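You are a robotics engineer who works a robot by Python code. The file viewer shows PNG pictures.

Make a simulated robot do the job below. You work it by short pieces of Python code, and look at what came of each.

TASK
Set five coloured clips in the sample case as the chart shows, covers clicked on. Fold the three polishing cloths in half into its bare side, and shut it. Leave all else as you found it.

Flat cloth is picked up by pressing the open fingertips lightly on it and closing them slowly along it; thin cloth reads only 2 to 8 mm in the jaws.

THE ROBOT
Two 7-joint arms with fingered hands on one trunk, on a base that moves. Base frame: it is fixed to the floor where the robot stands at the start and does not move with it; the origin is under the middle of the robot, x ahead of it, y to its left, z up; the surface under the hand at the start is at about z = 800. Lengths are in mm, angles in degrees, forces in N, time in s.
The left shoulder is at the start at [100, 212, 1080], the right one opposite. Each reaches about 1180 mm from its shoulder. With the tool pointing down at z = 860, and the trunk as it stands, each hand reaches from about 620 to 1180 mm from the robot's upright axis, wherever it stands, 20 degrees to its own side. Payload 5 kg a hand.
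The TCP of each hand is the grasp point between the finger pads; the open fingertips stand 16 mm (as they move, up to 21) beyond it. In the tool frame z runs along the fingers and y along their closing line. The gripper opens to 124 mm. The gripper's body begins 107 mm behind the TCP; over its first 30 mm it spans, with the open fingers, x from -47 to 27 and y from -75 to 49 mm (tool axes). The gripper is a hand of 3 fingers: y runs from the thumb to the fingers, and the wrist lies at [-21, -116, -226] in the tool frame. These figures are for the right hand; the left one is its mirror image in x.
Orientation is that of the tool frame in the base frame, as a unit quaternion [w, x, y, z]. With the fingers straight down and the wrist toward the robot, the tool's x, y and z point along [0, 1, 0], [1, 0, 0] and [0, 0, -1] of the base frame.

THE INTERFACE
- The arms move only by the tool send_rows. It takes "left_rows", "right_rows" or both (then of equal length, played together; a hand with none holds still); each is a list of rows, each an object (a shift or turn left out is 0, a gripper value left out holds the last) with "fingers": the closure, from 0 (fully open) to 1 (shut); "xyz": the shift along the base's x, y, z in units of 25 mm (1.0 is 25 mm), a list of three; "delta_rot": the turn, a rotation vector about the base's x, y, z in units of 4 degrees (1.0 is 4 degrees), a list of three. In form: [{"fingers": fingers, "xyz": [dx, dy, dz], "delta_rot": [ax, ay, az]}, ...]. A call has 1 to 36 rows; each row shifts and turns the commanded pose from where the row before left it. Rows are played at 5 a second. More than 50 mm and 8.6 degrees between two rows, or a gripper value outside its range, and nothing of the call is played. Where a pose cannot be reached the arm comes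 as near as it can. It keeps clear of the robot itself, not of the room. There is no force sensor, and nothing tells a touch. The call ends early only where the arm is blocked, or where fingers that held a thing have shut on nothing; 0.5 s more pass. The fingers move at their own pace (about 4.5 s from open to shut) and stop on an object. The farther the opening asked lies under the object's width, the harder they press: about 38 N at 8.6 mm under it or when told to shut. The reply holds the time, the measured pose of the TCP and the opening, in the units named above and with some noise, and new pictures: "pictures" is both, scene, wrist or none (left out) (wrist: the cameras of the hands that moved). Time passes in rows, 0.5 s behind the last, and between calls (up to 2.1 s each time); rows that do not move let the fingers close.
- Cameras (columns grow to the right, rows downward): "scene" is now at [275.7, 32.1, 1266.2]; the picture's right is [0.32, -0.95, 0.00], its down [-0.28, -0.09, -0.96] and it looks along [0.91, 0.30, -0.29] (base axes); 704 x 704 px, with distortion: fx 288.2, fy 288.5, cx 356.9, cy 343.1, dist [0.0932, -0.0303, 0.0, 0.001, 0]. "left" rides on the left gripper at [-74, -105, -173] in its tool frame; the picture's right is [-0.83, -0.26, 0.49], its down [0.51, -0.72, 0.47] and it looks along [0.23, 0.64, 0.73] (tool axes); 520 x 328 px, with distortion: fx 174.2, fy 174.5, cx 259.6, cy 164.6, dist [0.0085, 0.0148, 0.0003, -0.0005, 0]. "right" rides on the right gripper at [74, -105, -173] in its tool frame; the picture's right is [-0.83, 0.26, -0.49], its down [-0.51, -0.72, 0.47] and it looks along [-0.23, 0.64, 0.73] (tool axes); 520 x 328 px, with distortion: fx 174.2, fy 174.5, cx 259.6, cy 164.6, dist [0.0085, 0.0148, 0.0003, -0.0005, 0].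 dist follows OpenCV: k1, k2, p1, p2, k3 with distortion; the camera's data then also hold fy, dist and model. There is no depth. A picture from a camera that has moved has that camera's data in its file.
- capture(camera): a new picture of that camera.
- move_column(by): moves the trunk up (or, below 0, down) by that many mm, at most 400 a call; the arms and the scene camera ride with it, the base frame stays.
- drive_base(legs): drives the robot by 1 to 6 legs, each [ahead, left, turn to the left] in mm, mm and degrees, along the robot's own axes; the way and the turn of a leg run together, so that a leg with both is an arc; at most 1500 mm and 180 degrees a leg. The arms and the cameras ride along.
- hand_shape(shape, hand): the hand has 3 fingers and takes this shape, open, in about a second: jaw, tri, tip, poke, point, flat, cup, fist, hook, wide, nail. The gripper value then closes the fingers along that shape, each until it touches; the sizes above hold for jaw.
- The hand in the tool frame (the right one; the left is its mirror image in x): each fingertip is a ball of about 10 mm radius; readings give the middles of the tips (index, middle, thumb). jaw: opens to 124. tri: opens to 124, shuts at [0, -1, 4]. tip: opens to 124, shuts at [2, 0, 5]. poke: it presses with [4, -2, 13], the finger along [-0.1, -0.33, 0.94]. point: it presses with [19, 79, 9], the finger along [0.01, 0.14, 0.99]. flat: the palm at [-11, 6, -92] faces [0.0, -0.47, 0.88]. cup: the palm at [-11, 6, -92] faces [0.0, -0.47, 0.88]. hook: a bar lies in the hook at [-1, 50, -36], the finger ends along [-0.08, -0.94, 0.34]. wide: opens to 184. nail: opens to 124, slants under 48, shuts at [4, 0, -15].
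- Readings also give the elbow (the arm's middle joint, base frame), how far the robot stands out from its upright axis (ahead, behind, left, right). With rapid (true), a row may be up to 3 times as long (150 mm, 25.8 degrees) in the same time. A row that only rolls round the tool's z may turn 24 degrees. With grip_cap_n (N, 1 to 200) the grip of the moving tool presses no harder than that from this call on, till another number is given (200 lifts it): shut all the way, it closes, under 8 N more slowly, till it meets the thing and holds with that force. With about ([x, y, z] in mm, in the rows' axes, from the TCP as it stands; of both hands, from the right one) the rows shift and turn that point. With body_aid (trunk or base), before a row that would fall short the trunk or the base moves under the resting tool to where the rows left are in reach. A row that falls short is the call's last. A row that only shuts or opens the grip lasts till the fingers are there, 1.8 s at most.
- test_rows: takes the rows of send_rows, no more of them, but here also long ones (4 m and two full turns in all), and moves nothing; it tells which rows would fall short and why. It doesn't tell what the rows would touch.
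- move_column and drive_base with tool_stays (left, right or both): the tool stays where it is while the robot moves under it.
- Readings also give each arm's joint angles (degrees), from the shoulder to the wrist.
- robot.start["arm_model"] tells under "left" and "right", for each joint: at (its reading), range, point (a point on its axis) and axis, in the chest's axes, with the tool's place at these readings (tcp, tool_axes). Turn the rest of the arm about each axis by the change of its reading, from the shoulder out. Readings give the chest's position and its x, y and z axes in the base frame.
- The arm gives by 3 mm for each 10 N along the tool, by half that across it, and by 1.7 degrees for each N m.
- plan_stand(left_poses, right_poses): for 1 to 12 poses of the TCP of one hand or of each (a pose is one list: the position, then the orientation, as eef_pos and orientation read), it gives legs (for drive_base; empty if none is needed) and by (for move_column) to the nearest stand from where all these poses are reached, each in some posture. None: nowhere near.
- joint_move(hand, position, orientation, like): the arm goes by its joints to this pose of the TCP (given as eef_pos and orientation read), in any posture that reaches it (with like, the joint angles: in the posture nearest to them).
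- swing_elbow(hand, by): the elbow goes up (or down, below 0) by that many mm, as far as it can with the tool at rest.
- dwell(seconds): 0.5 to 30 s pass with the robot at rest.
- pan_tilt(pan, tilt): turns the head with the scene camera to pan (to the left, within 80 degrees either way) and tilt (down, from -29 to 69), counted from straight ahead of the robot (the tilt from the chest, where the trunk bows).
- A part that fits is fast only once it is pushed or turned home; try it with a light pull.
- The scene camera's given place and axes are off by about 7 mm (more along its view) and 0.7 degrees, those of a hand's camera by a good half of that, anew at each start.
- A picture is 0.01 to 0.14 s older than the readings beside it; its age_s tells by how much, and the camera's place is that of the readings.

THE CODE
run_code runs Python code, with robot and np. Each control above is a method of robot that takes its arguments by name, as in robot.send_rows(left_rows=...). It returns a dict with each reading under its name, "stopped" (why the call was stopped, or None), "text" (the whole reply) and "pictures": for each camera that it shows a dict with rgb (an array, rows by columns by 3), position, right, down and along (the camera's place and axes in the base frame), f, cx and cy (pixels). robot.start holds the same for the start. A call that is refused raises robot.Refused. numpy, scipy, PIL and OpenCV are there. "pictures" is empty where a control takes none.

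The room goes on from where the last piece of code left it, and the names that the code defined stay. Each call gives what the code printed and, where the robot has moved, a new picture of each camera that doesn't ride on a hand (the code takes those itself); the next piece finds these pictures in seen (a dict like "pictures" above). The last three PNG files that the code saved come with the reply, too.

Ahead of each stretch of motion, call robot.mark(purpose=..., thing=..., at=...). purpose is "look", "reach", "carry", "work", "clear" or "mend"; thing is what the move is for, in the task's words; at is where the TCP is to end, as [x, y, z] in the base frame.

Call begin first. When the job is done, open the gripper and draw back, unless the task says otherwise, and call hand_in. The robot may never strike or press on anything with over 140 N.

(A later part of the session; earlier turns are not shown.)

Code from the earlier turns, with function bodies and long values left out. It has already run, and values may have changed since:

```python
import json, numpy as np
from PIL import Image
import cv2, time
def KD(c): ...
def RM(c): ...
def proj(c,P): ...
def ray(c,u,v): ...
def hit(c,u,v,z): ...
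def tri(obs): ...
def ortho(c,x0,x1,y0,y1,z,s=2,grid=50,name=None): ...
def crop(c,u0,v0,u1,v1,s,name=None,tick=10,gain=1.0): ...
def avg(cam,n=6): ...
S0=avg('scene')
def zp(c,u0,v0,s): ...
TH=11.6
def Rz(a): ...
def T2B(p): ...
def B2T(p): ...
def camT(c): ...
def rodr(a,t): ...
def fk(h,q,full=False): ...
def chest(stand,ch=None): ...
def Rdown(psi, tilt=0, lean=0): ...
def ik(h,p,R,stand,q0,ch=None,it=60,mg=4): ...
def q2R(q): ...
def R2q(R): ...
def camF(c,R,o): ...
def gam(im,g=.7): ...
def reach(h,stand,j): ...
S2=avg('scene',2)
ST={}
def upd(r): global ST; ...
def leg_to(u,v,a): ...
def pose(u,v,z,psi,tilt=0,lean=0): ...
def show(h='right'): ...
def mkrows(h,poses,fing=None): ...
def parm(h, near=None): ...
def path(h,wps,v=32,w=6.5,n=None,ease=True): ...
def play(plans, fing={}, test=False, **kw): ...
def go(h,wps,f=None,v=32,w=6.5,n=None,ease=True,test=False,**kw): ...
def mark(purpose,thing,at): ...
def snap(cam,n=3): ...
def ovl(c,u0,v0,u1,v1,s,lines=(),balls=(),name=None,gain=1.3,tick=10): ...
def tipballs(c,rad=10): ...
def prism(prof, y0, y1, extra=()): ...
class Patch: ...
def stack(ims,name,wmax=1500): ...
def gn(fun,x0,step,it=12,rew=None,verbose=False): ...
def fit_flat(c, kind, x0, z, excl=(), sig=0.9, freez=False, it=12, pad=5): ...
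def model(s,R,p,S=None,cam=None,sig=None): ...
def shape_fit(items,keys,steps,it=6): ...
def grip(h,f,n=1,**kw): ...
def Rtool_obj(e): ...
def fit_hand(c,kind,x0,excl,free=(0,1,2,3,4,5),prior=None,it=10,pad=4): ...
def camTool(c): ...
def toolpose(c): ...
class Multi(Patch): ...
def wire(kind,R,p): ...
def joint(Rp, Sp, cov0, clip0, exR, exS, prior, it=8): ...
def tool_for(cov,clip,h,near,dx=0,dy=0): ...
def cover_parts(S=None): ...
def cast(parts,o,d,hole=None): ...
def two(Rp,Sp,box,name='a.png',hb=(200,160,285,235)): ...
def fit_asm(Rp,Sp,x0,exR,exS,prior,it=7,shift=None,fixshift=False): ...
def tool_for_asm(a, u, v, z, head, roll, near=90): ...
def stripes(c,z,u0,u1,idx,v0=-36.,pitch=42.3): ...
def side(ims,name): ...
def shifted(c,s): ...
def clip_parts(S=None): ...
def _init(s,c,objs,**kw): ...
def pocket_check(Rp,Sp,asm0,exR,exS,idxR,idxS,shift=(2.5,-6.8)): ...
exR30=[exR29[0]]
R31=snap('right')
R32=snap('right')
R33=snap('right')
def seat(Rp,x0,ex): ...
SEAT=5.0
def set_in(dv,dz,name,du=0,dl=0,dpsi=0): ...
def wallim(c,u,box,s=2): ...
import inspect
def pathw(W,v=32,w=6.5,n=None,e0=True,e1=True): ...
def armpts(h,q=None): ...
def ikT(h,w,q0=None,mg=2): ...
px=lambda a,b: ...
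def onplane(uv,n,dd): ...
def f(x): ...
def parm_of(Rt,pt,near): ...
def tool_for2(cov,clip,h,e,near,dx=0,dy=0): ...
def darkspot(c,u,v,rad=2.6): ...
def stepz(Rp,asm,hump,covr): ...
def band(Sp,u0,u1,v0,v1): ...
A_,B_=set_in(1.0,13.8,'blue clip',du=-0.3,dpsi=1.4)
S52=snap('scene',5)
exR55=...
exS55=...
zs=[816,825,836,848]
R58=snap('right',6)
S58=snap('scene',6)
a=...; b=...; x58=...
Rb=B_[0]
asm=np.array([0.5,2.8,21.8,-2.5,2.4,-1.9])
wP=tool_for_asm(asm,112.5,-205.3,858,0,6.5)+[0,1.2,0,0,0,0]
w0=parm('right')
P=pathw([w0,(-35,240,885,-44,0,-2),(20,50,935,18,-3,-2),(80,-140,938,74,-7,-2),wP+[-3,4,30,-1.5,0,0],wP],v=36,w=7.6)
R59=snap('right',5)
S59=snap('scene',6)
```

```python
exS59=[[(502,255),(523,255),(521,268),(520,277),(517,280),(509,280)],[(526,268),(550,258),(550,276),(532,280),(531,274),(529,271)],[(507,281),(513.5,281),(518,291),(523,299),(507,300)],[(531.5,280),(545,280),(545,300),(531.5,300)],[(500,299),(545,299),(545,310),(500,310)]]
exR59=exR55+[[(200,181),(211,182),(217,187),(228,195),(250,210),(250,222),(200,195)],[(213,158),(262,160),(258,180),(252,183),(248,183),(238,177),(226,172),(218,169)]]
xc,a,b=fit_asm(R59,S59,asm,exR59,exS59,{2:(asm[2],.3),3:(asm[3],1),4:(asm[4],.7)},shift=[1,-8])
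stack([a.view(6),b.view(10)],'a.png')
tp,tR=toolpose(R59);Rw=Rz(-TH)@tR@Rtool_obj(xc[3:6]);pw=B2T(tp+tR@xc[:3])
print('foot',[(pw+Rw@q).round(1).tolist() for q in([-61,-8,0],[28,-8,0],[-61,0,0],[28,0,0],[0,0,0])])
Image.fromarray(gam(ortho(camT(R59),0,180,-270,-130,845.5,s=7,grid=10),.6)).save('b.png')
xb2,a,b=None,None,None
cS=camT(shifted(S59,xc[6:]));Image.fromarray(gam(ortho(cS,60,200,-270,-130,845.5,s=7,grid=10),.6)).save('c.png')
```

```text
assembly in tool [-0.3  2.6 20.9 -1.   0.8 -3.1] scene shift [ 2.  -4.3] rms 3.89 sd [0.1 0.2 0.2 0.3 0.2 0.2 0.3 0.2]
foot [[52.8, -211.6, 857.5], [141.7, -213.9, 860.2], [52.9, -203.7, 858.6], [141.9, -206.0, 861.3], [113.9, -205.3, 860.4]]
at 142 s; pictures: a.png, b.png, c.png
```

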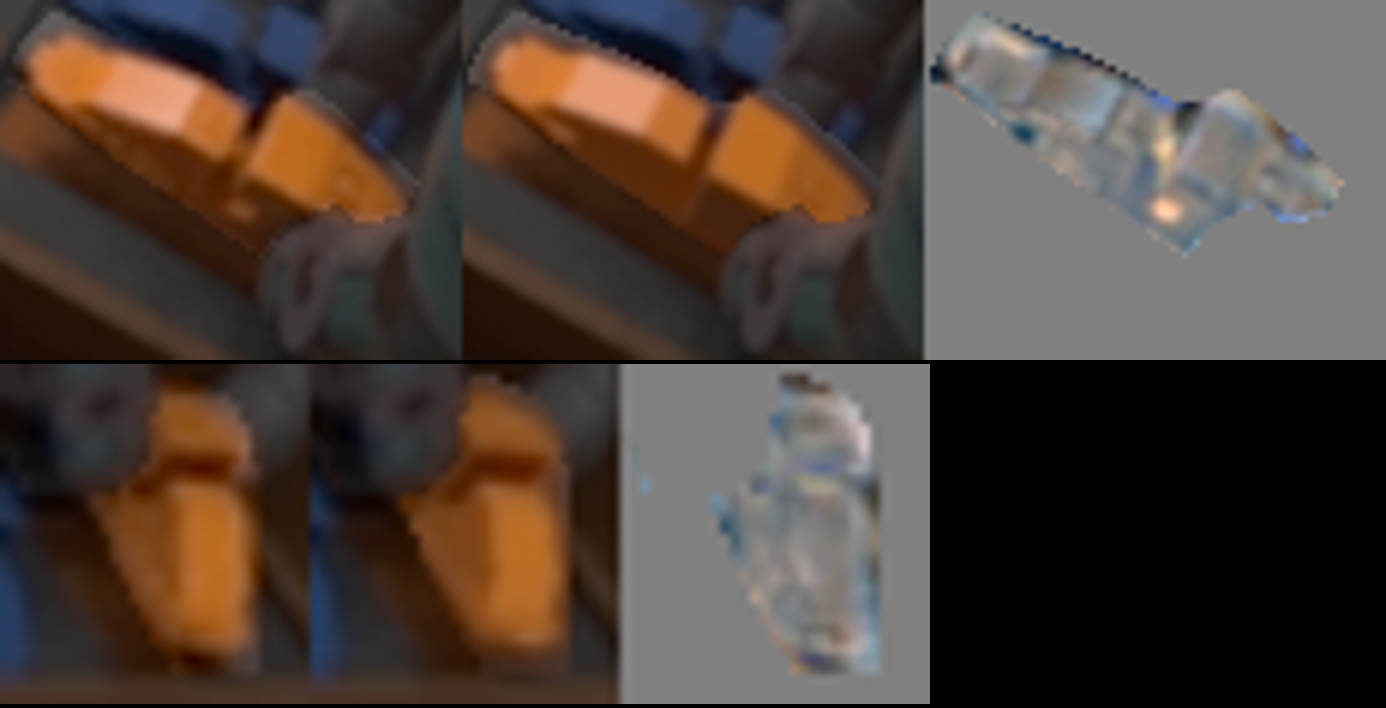

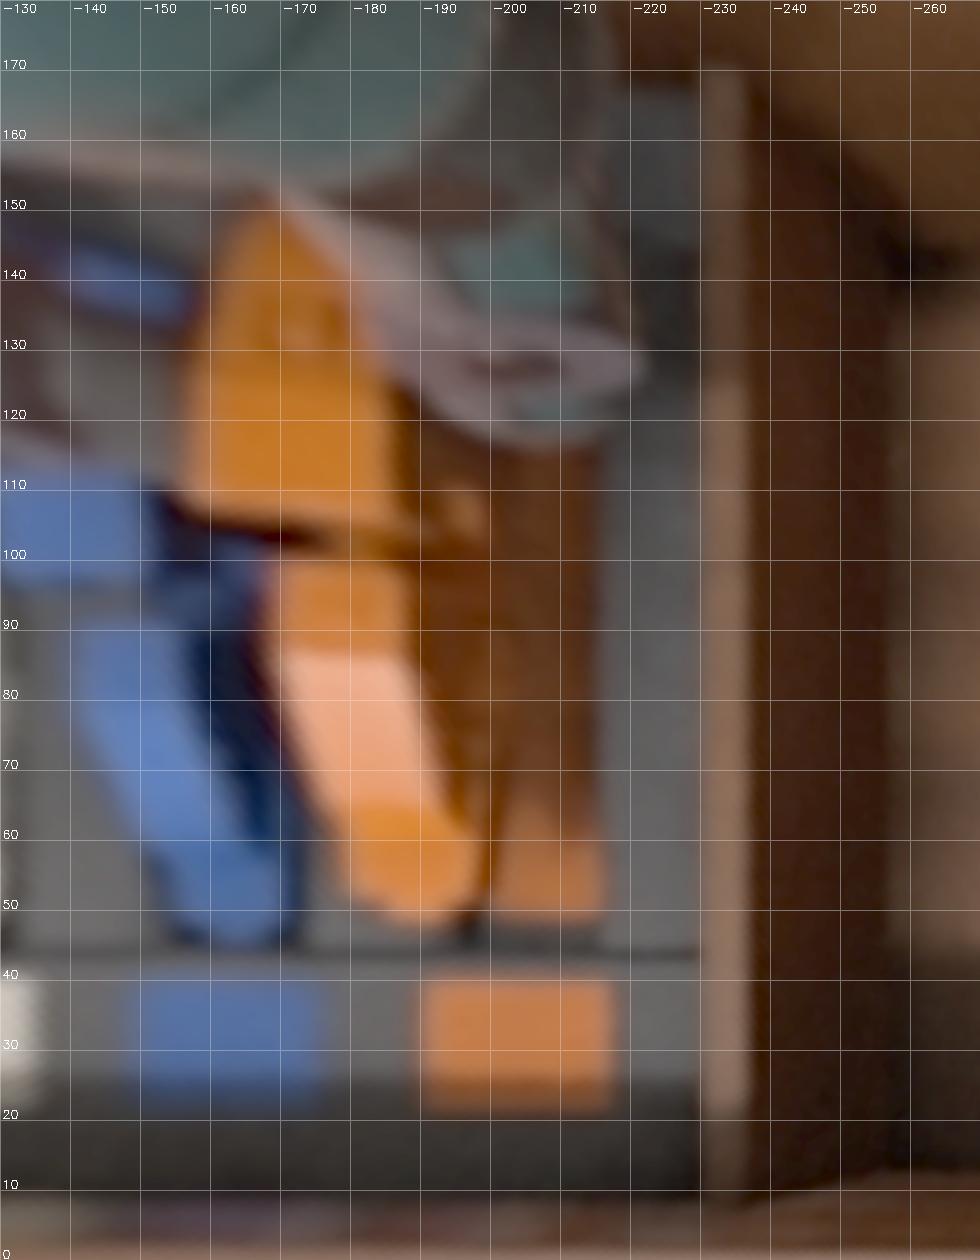

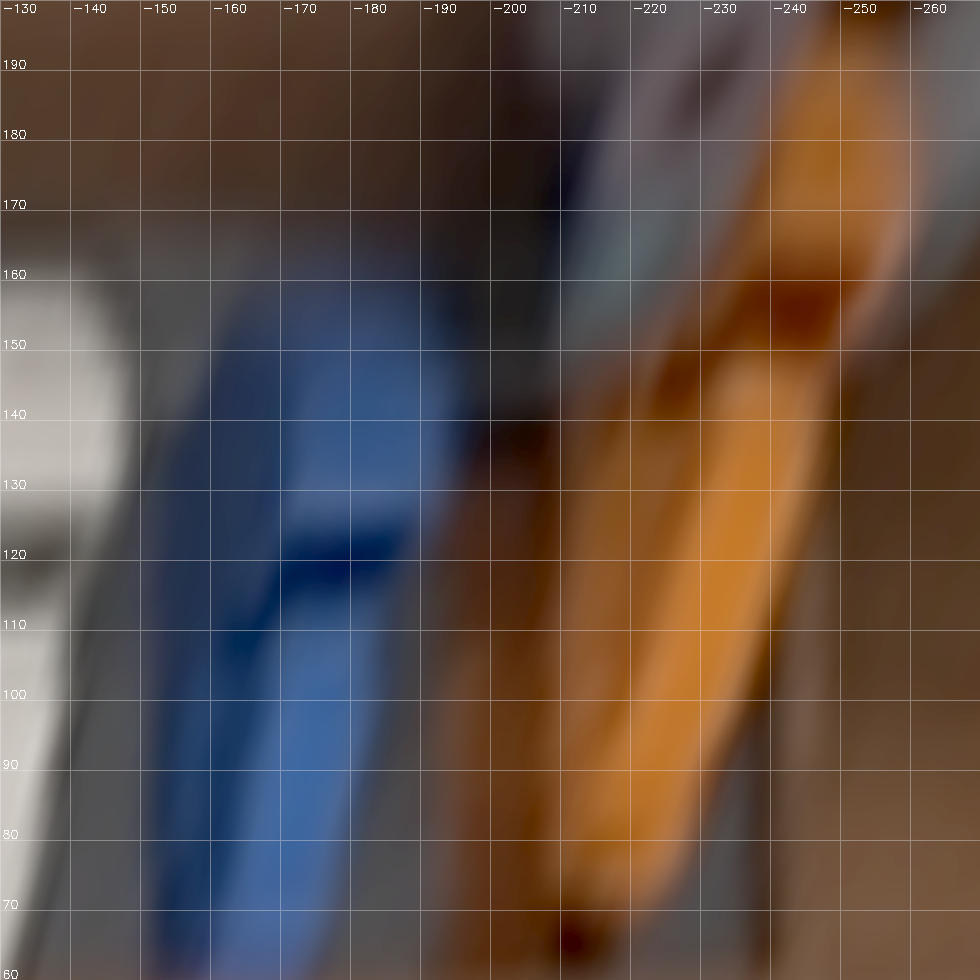

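```python
mark('carry','orange clip',parm('right')+[0,1,-14.5,0,0,0])
A_,B_=set_in(0.9,14.6,'orange clip',du=-0.8,dpsi=1.0,dl=0.7)
side([crop(A_[0],190,140,300,250,7,gain=1.7),crop(A_[1],488,260,548,305,12,gain=1.8)],'a.png')
side([crop(B_[0],190,140,300,250,7,gain=1.7),crop(B_[1],488,260,548,305,12,gain=1.8)],'b.png')
```

```text
right at [ 112.  -210.9  866.2] psi 92.7 meas-cmd [ 0.6 -1.6  0.7] [0.1 0.1 0.2] grip 15.2 [[8.5, 17.2, 4.5], [-15.5, 14.9, 4.0], [0.4, -16.3, 2.9]] q [126.1, 44.6, -90.2, 46.8, 135.8, -85.9, -89.4] t 142.7
right at [ 111.7 -210.7  866.6] psi 92.7 meas-cmd [ 0.3 -1.3  1.1] [0.1 0.1 0.2] grip 21.3 [[8.3, 20.6, 3.9], [-14.5, 19.6, 3.7], [-0.9, -19.0, 3.5]] q [126.1, 44.6, -90.2, 46.8, 135.8, -85.9, -89.4] t 144.0
at 144 s; pictures: scene, a.png, b.png
```

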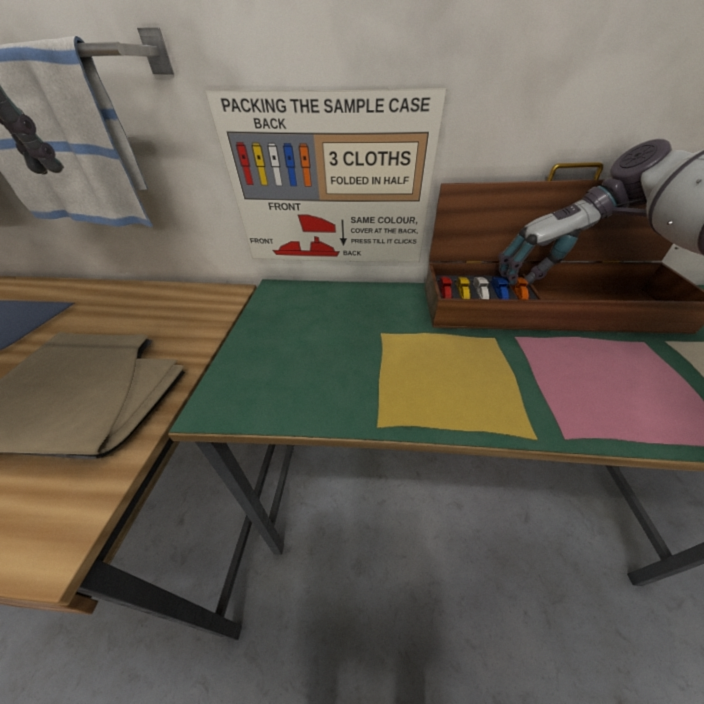

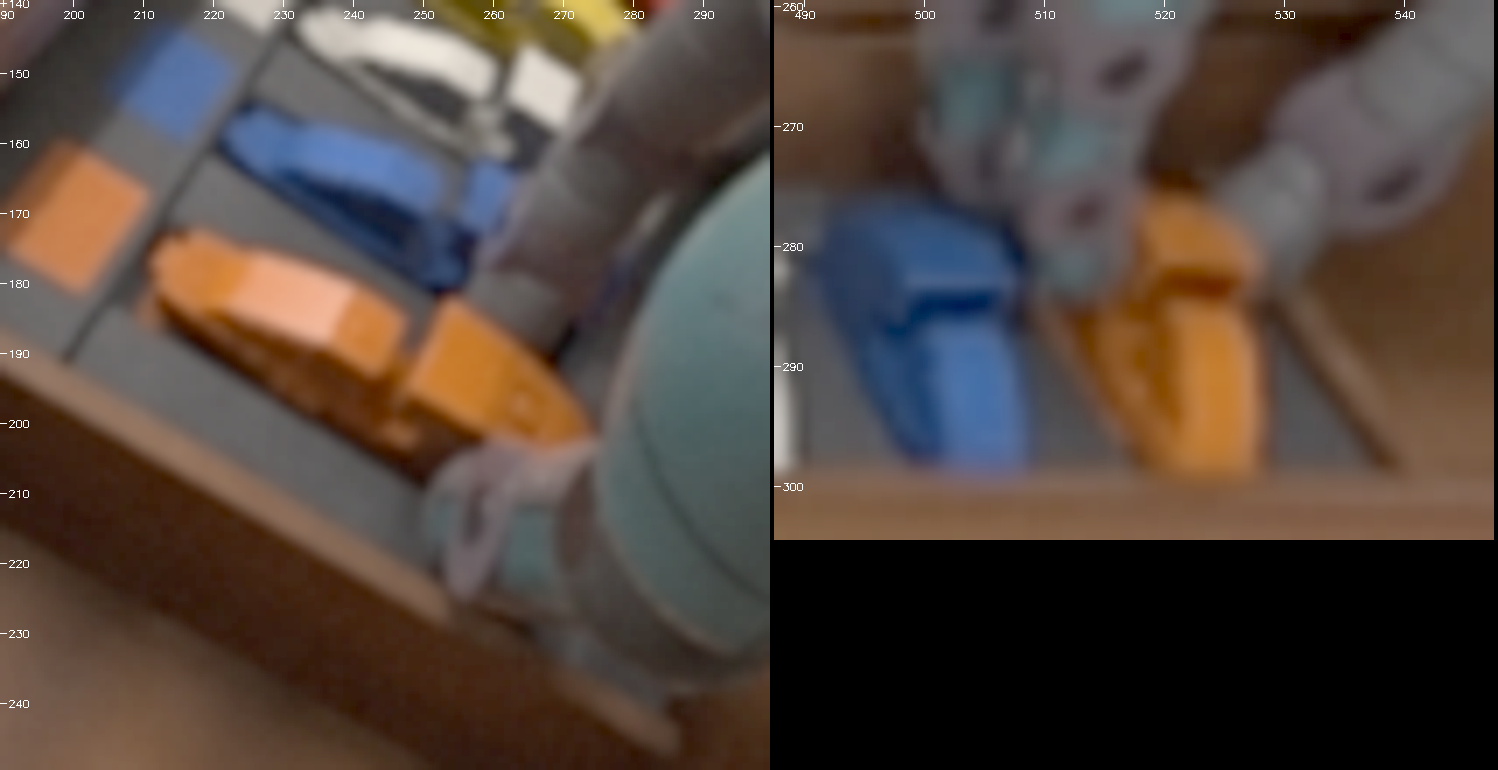

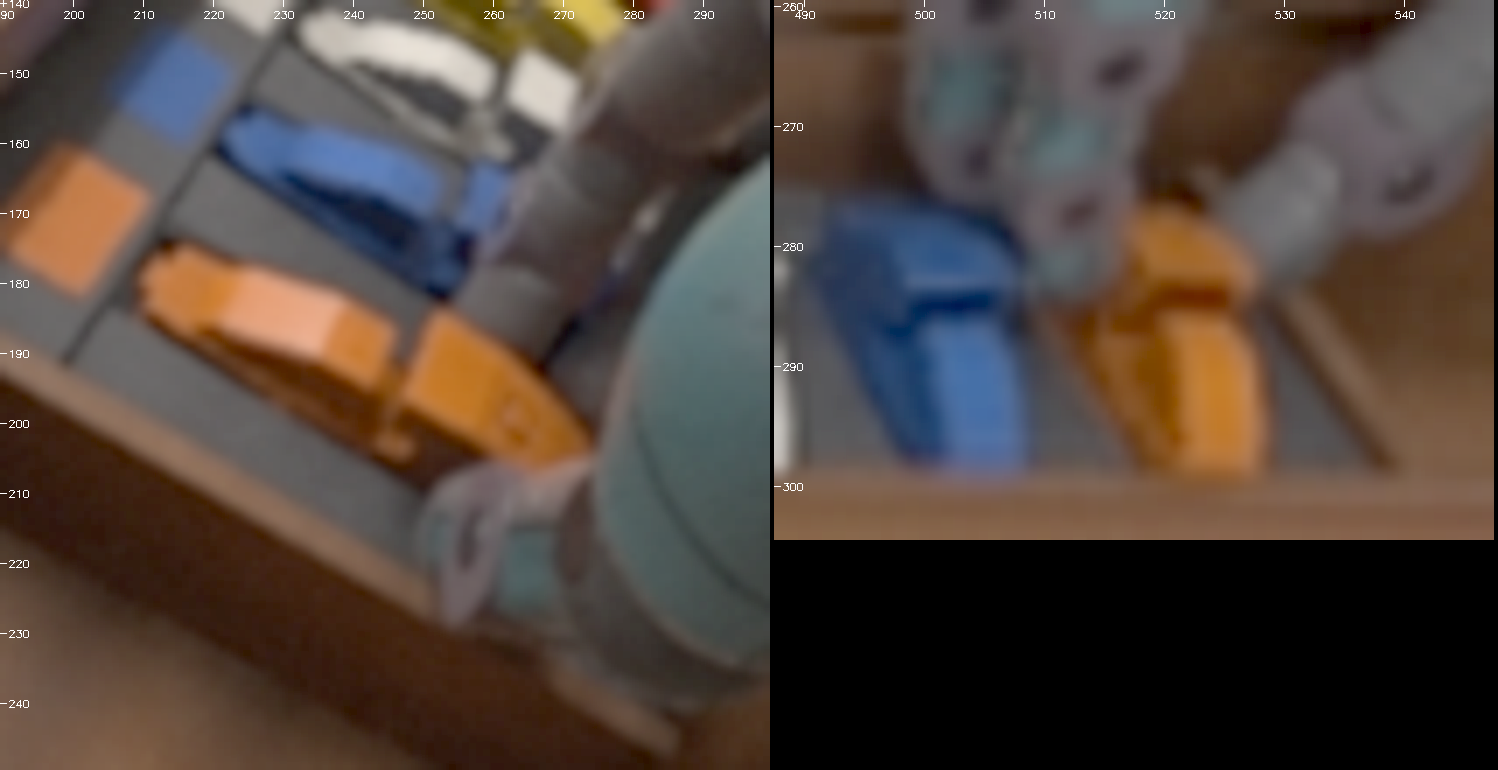

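```python
S60=snap('scene',8);cS=camT(shifted(S60,(2,-8)))
im=ortho(cS,-330,60,-560,180,802.5,s=2,grid=50);Image.fromarray(gam(im,.8)).save('a.png')
def cloth_mask(im,name):
    hsv=cv2.cvtColor(im,cv2.COLOR_RGB2HSV).astype(int);H,S_,V=hsv[...,0],hsv[...,1],hsv[...,2]
    if name=='yellow': m=(H>17)&(H<34)&(S_>110)&(V>70)
    if name=='pink': m=((H>155)|(H<2))&(S_>55)&(V>70)
    if name=='cream': m=(H>10)&(H<35)&(S_<85)&(S_>18)&(V>100)
    m=cv2.morphologyEx(m.astype(np.uint8),cv2.MORPH_OPEN,np.ones((5,5),np.uint8))
    n,lab,st_,_=cv2.connectedComponentsWithStats(m);return lab==1+np.argmax(st_[1:,4])
def cloth_shape(c,name,box,z=802.5):
    u0,u1,v0,v1=box;im=ortho(c,u0,u1,v0,v1,z,s=2,grid=0);m=cloth_mask(im,name)
    I,J=np.where(m);U=u1-(I+.5)/2;V=v1-(J+.5)/2
    cor=[(U[k].round(1),V[k].round(1)) for k in(np.argmax(U+V),np.argmax(U-V),np.argmax(-U-V),np.argmax(-U+V))]
    print(name,'corners FL FR NR NL',np.array(cor).tolist(),'centroid',U.mean().round(1),V.mean().round(1),'side',np.sqrt(m.sum()/4).round(1))
    vc=V.mean()
    for dv in(100,50,0,-50,-100):
        k=np.abs(V-vc-dv)<2;print('   v %.0f: u %.1f .. %.1f mid %.1f len %.1f'%(vc+dv,U[k].min(),U[k].max(),(U[k].min()+U[k].max())/2,U[k].max()-U[k].min()))
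    k=np.abs(U-U.mean())<2;print('   at mid: v',V[k].max(),V[k].min())
    return m
m=cloth_shape(cS,'yellow',(-300,0,-165,160));m=cloth_shape(cS,'pink',(-300,0,-460,-140))
print(ST['stands out'],ST['robot x, y, heading'])
Image.fromarray(S2['rgb']).resize((1056,1056)).save('b.png');Image.fromarray(S0['rgb']).resize((1056,1056)).save('c.png')
```

```text
yellow corners FL FR NR NL [[-25.8, 112.8], [-27.8, -129.2], [-268.8, -125.2], [-267.8, 120.8]] centroid -144.0 -7.6 side 245.8
   v 92: u -264.2 .. -25.8 mid -145.0 len 238.5
   v 42: u -262.8 .. -22.8 mid -142.8 len 240.0
   v -8: u -263.8 .. -18.2 mid -141.0 len 245.5
   v -58: u -262.8 .. -23.2 mid -143.0 len 239.5
   v -108: u -268.2 .. -28.2 mid -148.2 len 240.0
   at mid: v 118.25 -137.75
pink corners FL FR NR NL [[-20.8, -181.2], [-22.8, -425.8], [-256.8, -367.8], [-263.8, -169.2]] centroid -135.6 -296.9 side 242.6
   v -197: u -260.8 .. -19.2 mid -140.0 len 241.5
   v -247: u -257.8 .. -18.2 mid -138.0 len 239.5
   v -297: u -260.2 .. -12.2 mid -136.2 len 248.0
   v -347: u -259.2 .. -17.2 mid -138.2 len 242.0
   v -397: u -219.2 .. -23.2 mid -121.2 len 196.0
   at mid: v -174.25 -431.75
[950.0, 300.0, 740.0, 650.0] [-99.5, 424.0, 15.3]
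at 144 s; pictures: a.png, b.png, c.png
```

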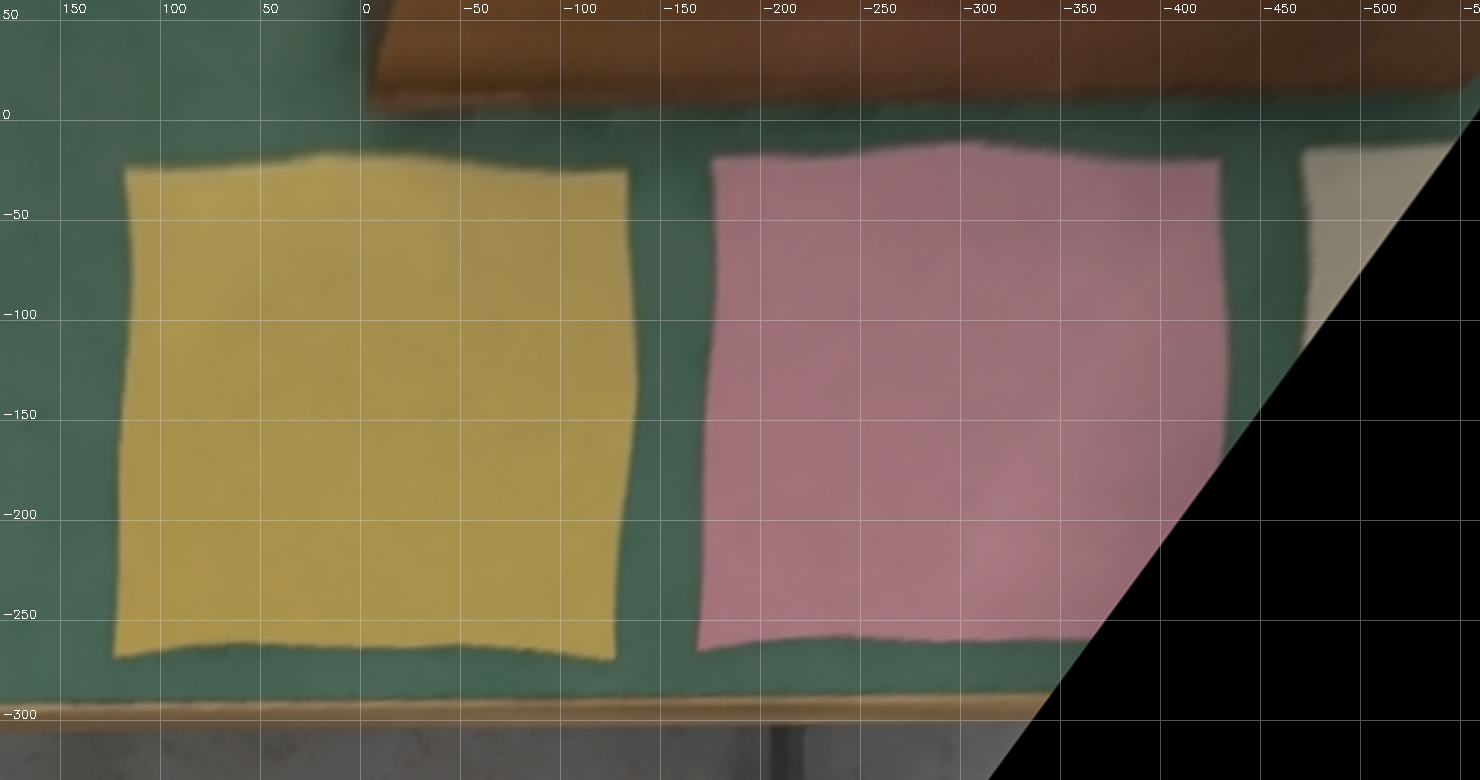

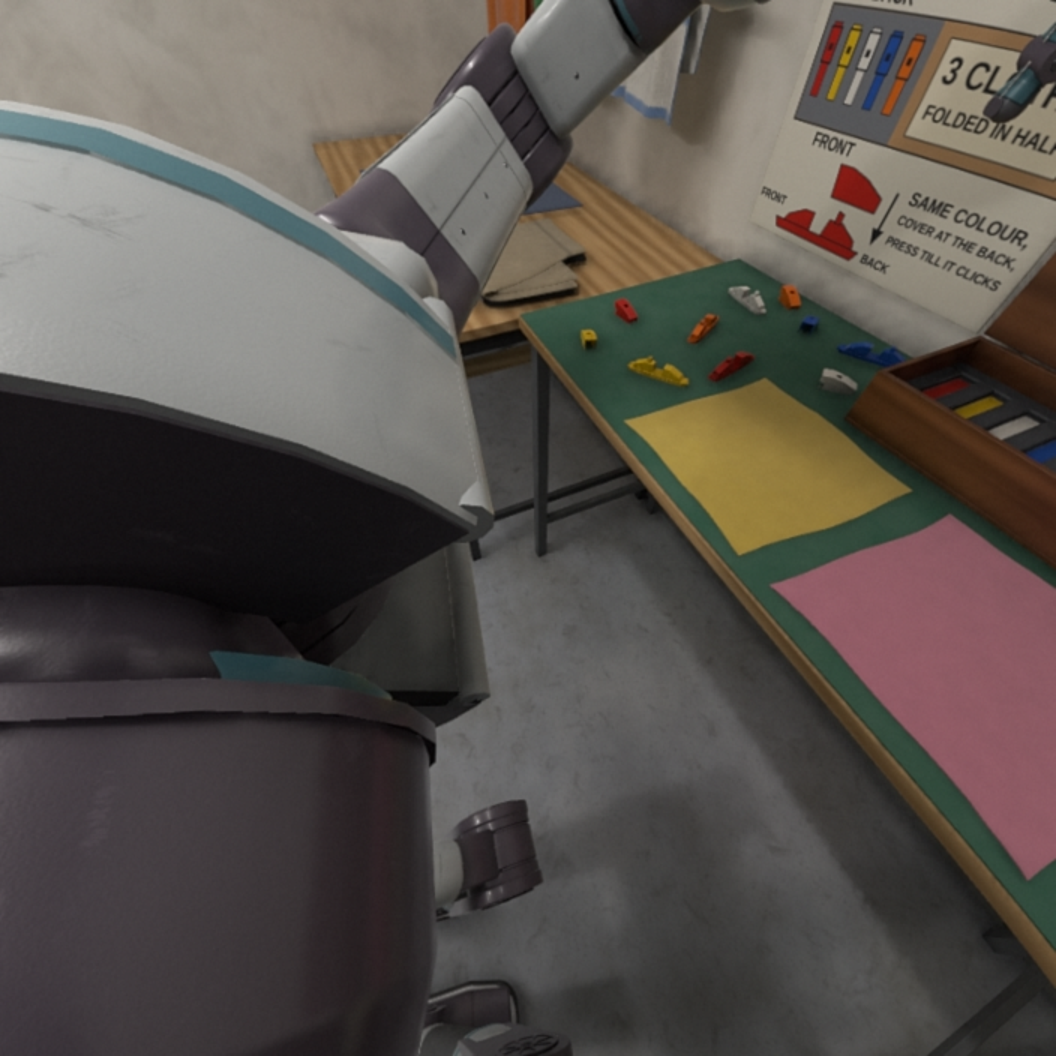

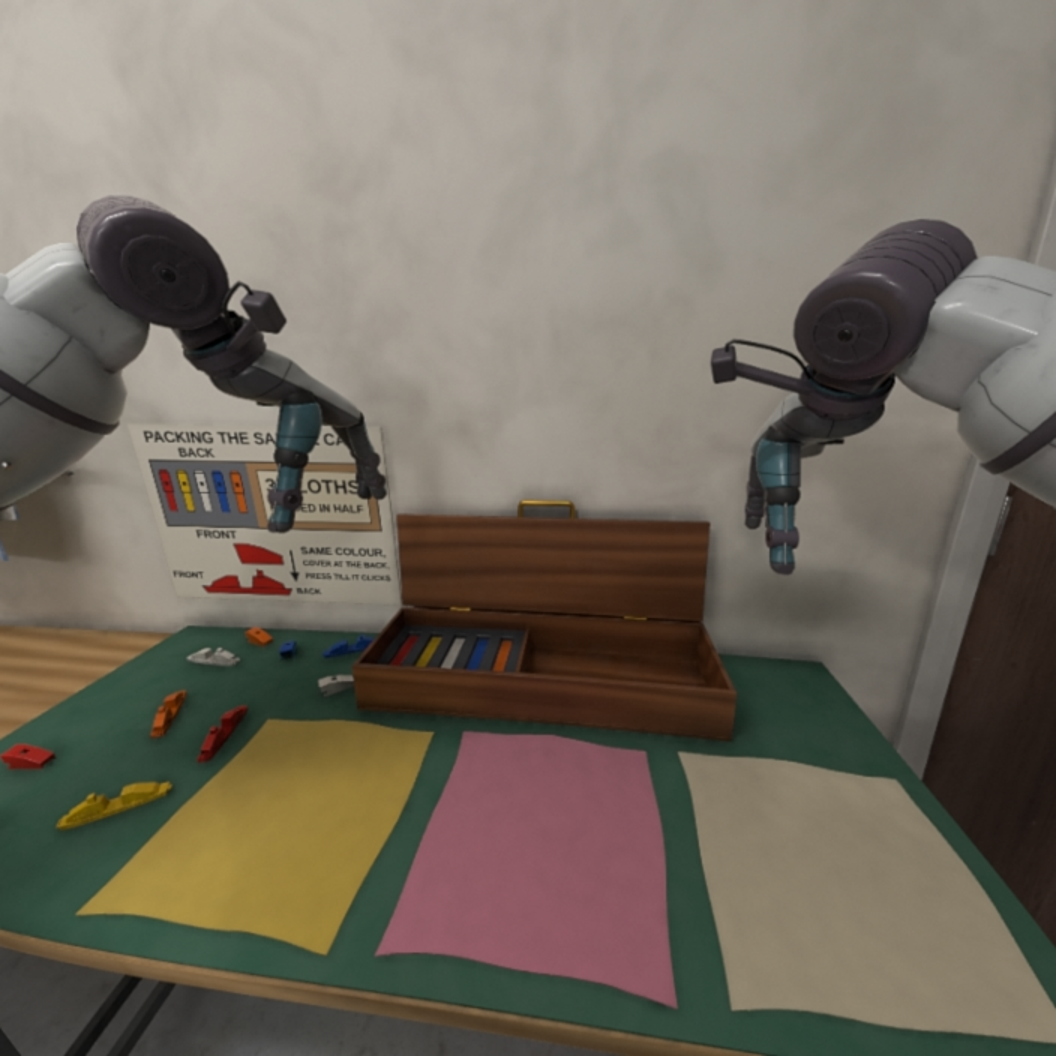

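```python
w0=parm('right');w1=w0+[0,1,26,0,0,0]
P1=pathw([w0,w1],n=3)
YW=9.
hR=np.array([-149,-107,850,YW,0,0.]);hL=np.array([-149,89,850,-YW,0,0.])
WR=[w1,(98,-205,932,86,-6,-1),(-20,-170,935,48,-2,0),(-125,-122,895,17,0,0),hR]
WL=[parm('left'),(-152,330,1030,-2,0,0),(-149,130,915,-8,0,0),hL]
P2=pathw(WR,v=36,w=7);PL=pathw(WL,v=40);print(len(P2),len(PL))
n=max(len(P2)+3,len(PL));P2=pathw(WR,v=36,w=7,n=n-3);PL=pathw(WL,v=40,n=n)
PR=np.vstack([P1,P2])
ext=lambda P,ws:np.vstack([P,[P[-1]+np.r_[0,0,w,0,0,0] for w in ws]])
rows={'right_rows':mkrows('right',[pose(*x) for x in ext(PR,[-35,20,80,160])]),'left_rows':mkrows('left',[pose(*x) for x in ext(PL,[-35,20,80,160])])}
print(robot.test_rows(**rows)['text'])
for h,w in(('right',hR),('left',hL)):
    q,e,p=ikT(h,w);print(h,q.round(0),round(e,1),p[3:].round(0).tolist())
```

```text
15 18
every row is in reach
left fingertips at the last pose, as now bent (base frame): [[624.0, 517.0, 1006.0], [624.0, 542.0, 1005.0], [481.0, 520.0, 1008.0]]
right fingertips at the last pose, as now bent (base frame): [[607.0, 343.0, 1006.0], [615.0, 322.0, 1006.0], [575.0, 321.0, 1008.0]]
right [115.  73. -77. 132.  58. -71.  57.] 0.0 [[-499.0, -518.0, 1052.0], [-401.0, -411.0, 1059.0], [-260.0, -146.0, 1075.0], [-227.0, -141.0, 1032.0]]
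left [129.  29. -93. 122.  54. -82.  84.] 0.0 [[-301.0, 569.0, 1094.0], [-263.0, 428.0, 1089.0], [-260.0, 128.0, 1075.0], [-227.0, 123.0, 1032.0]]
at 144 s; pictures: scene
```

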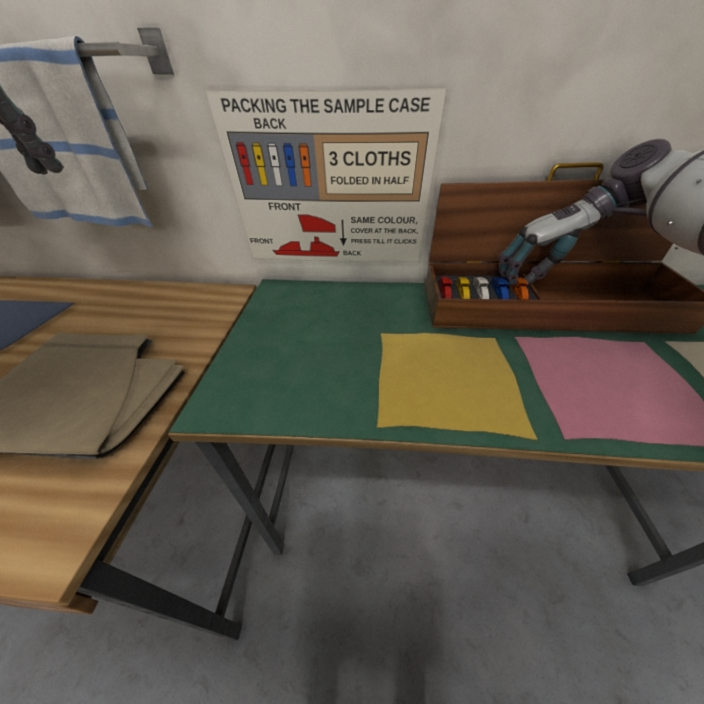

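```python
mark('clear','orange clip',w1)
r=play({'right':PR[:3],'left':PL[:3]},{'left':0.65})
mark('reach','yellow polishing cloth',hR)
r=play({'right':PR[3:],'left':PL[3:]},{'right':[None,0.65]+[None]*(n-5)})
R61=snap('right',4);L61=snap('left',4);S61=snap('scene',4)
side([np.array(Image.fromarray(gam(x['rgb'],.8)).resize((780,492),Image.BICUBIC)) for x in(L61,R61)],'a.png')
side([ortho(camT(x),-320,30,-180,160,802.5,s=2,grid=50) for x in(L61,R61)],'b.png')
crop(S61,420,240,560,320,9,'c.png',gain=1.6)
```

```text
right at [ 111.4 -210.5  892.3] psi 92.7 meas-cmd [ 0.1 -2.2  0.8] [0.1 0.1 0.2] grip 21.3 [[7.9, 18.2, 3.5], [-14.5, 19.6, 3.7], [-1.3, -20.4, 2.7]] q [127.7, 44.6, -89.8, 46.9, 135.5, -87.1, -87.9] t 145.2
left at [-154.5  516.6 1108.5] psi 2.7 meas-cmd [ 0.3 -0.1 -0.6] [ 0.1  0.3 -0.3] grip 78.3 [[-8.0, 48.1, 5.2], [14.8, 47.2, 5.5], [0.3, -50.0, 3.5]] q [120.1, 66.5, -47.5, 115.6, 76.6, -97.8, 41.0] t 145.2
right at [-149.9 -108.2  851. ] psi 9.0 meas-cmd [-0.9 -1.2  1. ] [-0.1  0.1 -0. ] grip 43.3 [[7.6, 31.1, 5.1], [-15.0, 30.8, 4.2], [-1.0, -31.7, 3.4]] q [143.6, 73.1, -109.9, 132.2, 59.1, -63.7, 62.2] t 148.7
left at [-148.7   88.7  850.6] psi -9.1 meas-cmd [ 0.3 -0.3  0.6] [0.2 0.2 0.1] grip 44.1 [[-7.9, 31.1, 4.8], [15.1, 31.7, 5.1], [-0.5, -31.7, 3.0]] q [109.5, 26.8, -72.9, 121.9, 45.5, -96.2, 71.7] t 148.7
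at 149 s; pictures: scene, a.png, b.png, c.png
```

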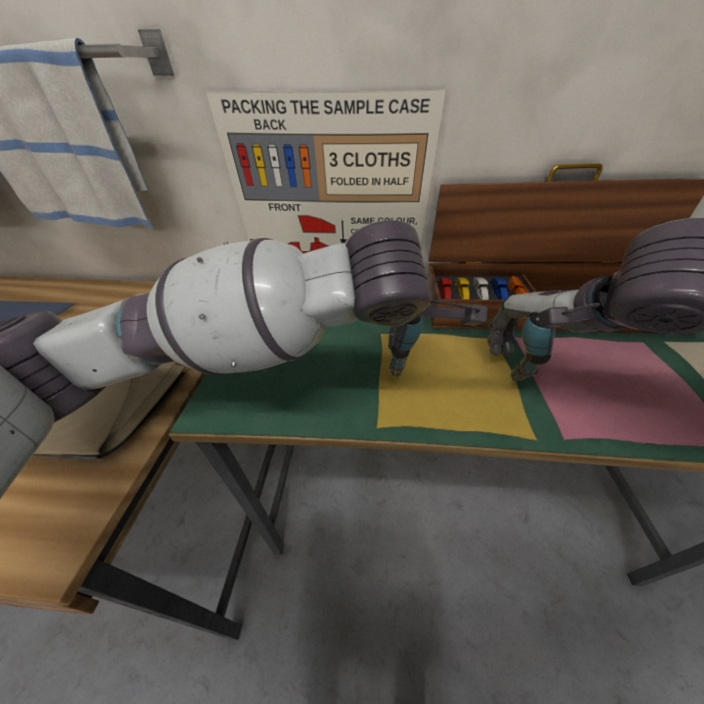

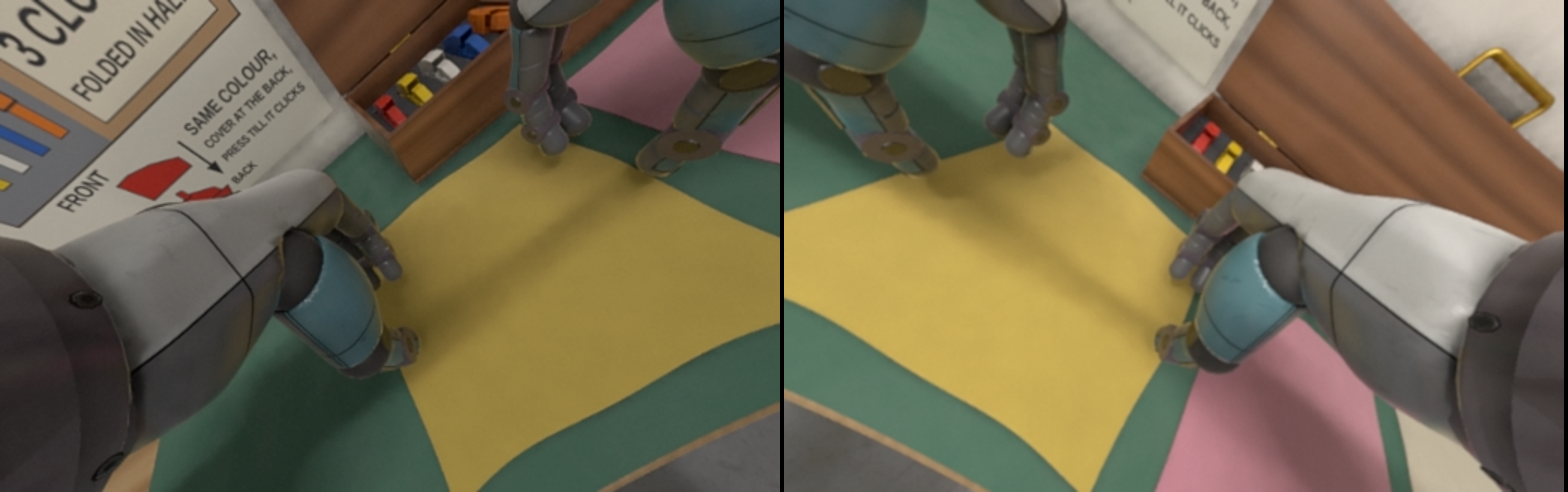

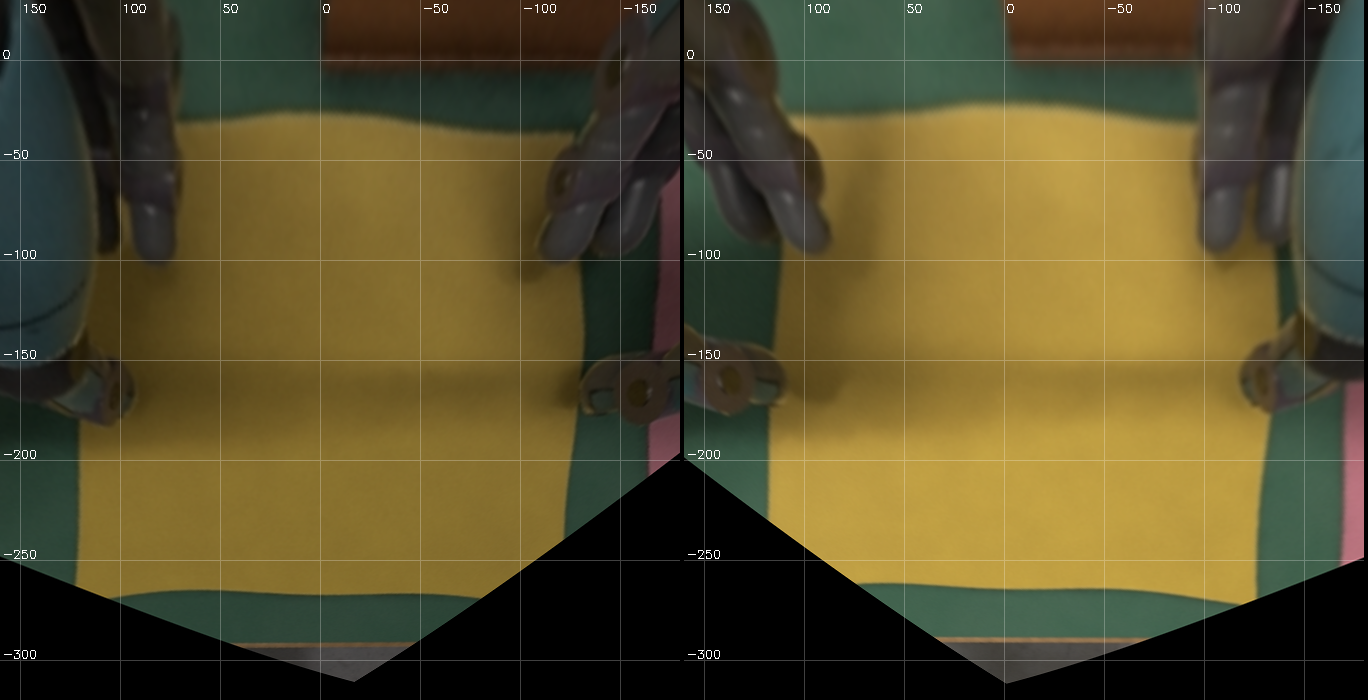

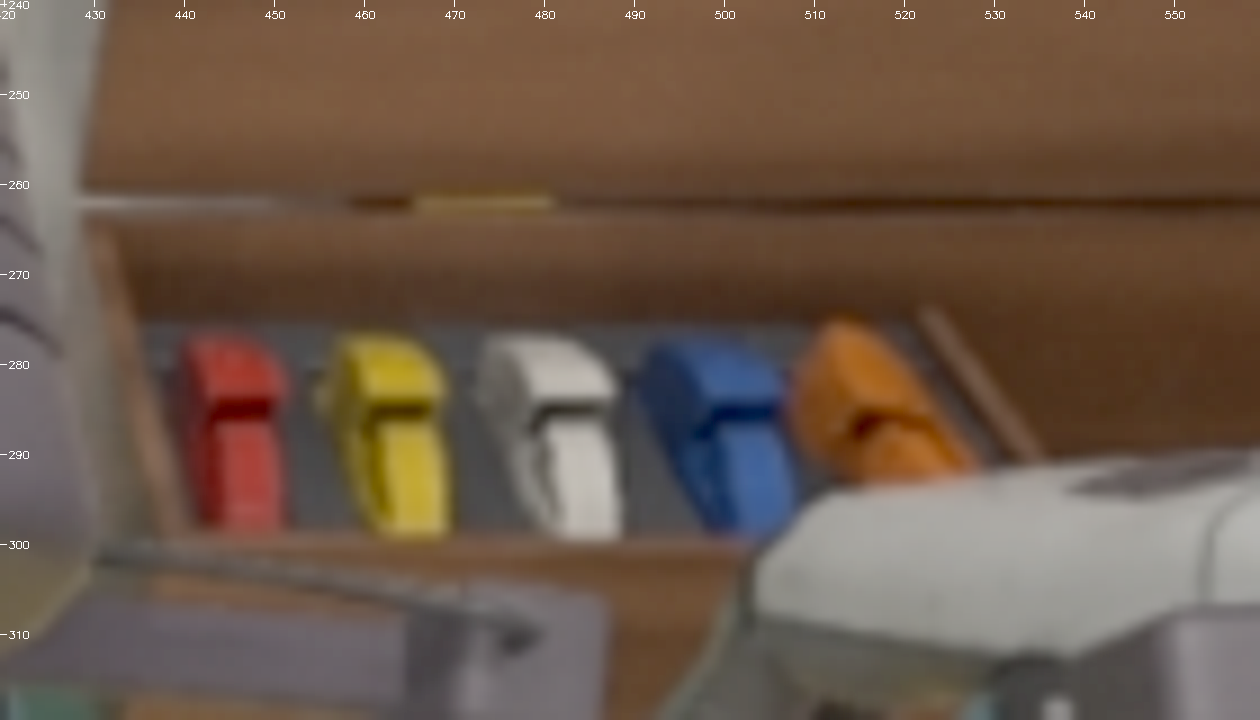

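```python
S61=snap('scene',12);L61=snap('left',12)
side([crop(S61,485,265,540,305,16,gain=1.7,tick=5),crop(L61,275,0,350,55,11,gain=1.8,tick=5)],'a.png')
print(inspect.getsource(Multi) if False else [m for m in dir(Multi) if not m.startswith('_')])
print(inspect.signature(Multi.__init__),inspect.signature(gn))
```

```text
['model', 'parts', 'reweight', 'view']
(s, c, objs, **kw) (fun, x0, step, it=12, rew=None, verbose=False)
at 149 s; pictures: a.png
```

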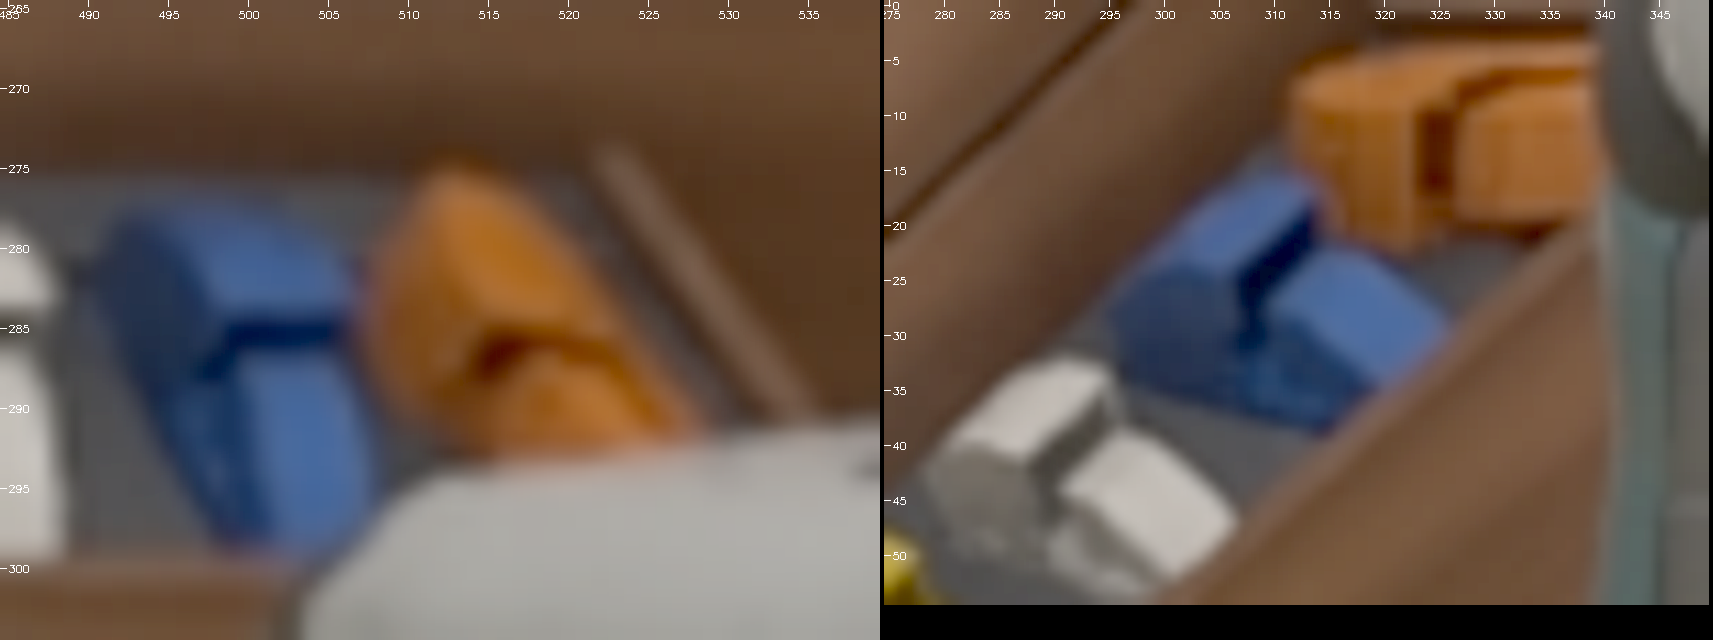

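```python
def asm_objs(R,p): return [('cover',R,p+R@[0,0,SEAT]),('clip',R,p)]
def Robj(roll,pitch,yaw): return Rz(yaw)@rodr([0,1,0],np.radians(pitch))@rodr([1,0,0],np.radians(roll))
def fit_cam_shift(c,p,excl,s0=(0,0)):
    ob=asm_objs(np.eye(3),np.array(p,float));s=np.array(s0,float);sh=lambda s:np.array(c['right'])*s[0]+np.array(c['down'])*s[1]
    for rep in range(2):
        m=Multi(dict(c,position=c['position']+sh(s)),ob,excl=excl,pad=2);m.c=c
        s,e,sd=gn(lambda s:m.model([o[1:] for o in ob],sh(s)),s,[.4,.4],7,m.reweight)
    return s,e,m
cS=camT(S61);cL=camT(L61)
exSa=[[(470,299),(503,299),(507,295),(512,293),(540,291),(540,320),(470,320)]]
exLa=[[(296,56),(340,18),(339,0),(360,0),(360,70),(290,70)]]
sS,e,m1=fit_cam_shift(cS,(112.5,-163,841),exSa+[[(507,270),(530,270),(530,293),(507,293)]],(2,-6));print(sS,e)
sL,e,m2=fit_cam_shift(cL,(112.5,-163,841),exLa+[[(311,0),(340,0),(340,22),(318,23),(313,16)]],(0,0));print(sL,e)
cS2=shifted(cS,sS);cL2=shifted(cL,sL)
best=[]
for roll0 in(-60,-80):
    x=np.array([112.5,-203,851,roll0,0,0.]);P_=lambda x:[o[1:] for o in asm_objs(Robj(*x[3:]),x[:3])]
    for rep in range(3):
        ob=asm_objs(Robj(*x[3:]),x[:3])
        a=Multi(cS2,ob,excl=exSa+[[(488,274),(505,274),(506,283),(507,296),(488,296)]],pad=3);b=Multi(cL2,ob,excl=exLa+[[(300,18),(311,14),(314,21),(320,24),(326,29),(300,40)]],pad=3)
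        x,e,sd=gn(lambda x:np.r_[a.model(P_(x)),b.model(P_(x)),(x[0]-112.5)*2],x,[.4,.4,.4,1.5,1,1],7,lambda:(a.reweight(),b.reweight()))
    print(x.round(1),round(e,2),sd.round(1));best.append((e,x,a,b))
e,xo,a,b=min(best,key=lambda t:t[0])
stack([a.view(10),b.view(8),m1.view(8),m2.view(8)],'a.png')
```

```text
[ 0.67605823 -3.8200269 ] 2.1416620596854985
[-1.23386494 -4.0504817 ] 2.662326518817341
[ 112.2 -210.8  849.7  -75.     3.1   -3.6] 3.97 [0.4 0.3 0.2 0.5 0.2 0.3]
[ 1.148e+02 -2.126e+02  8.484e+02 -7.560e+01 -4.000e-01  1.800e+00] 3.54 [0.3 0.2 0.2 0.4 0.2 0.3]
at 149 s; pictures: a.png
```

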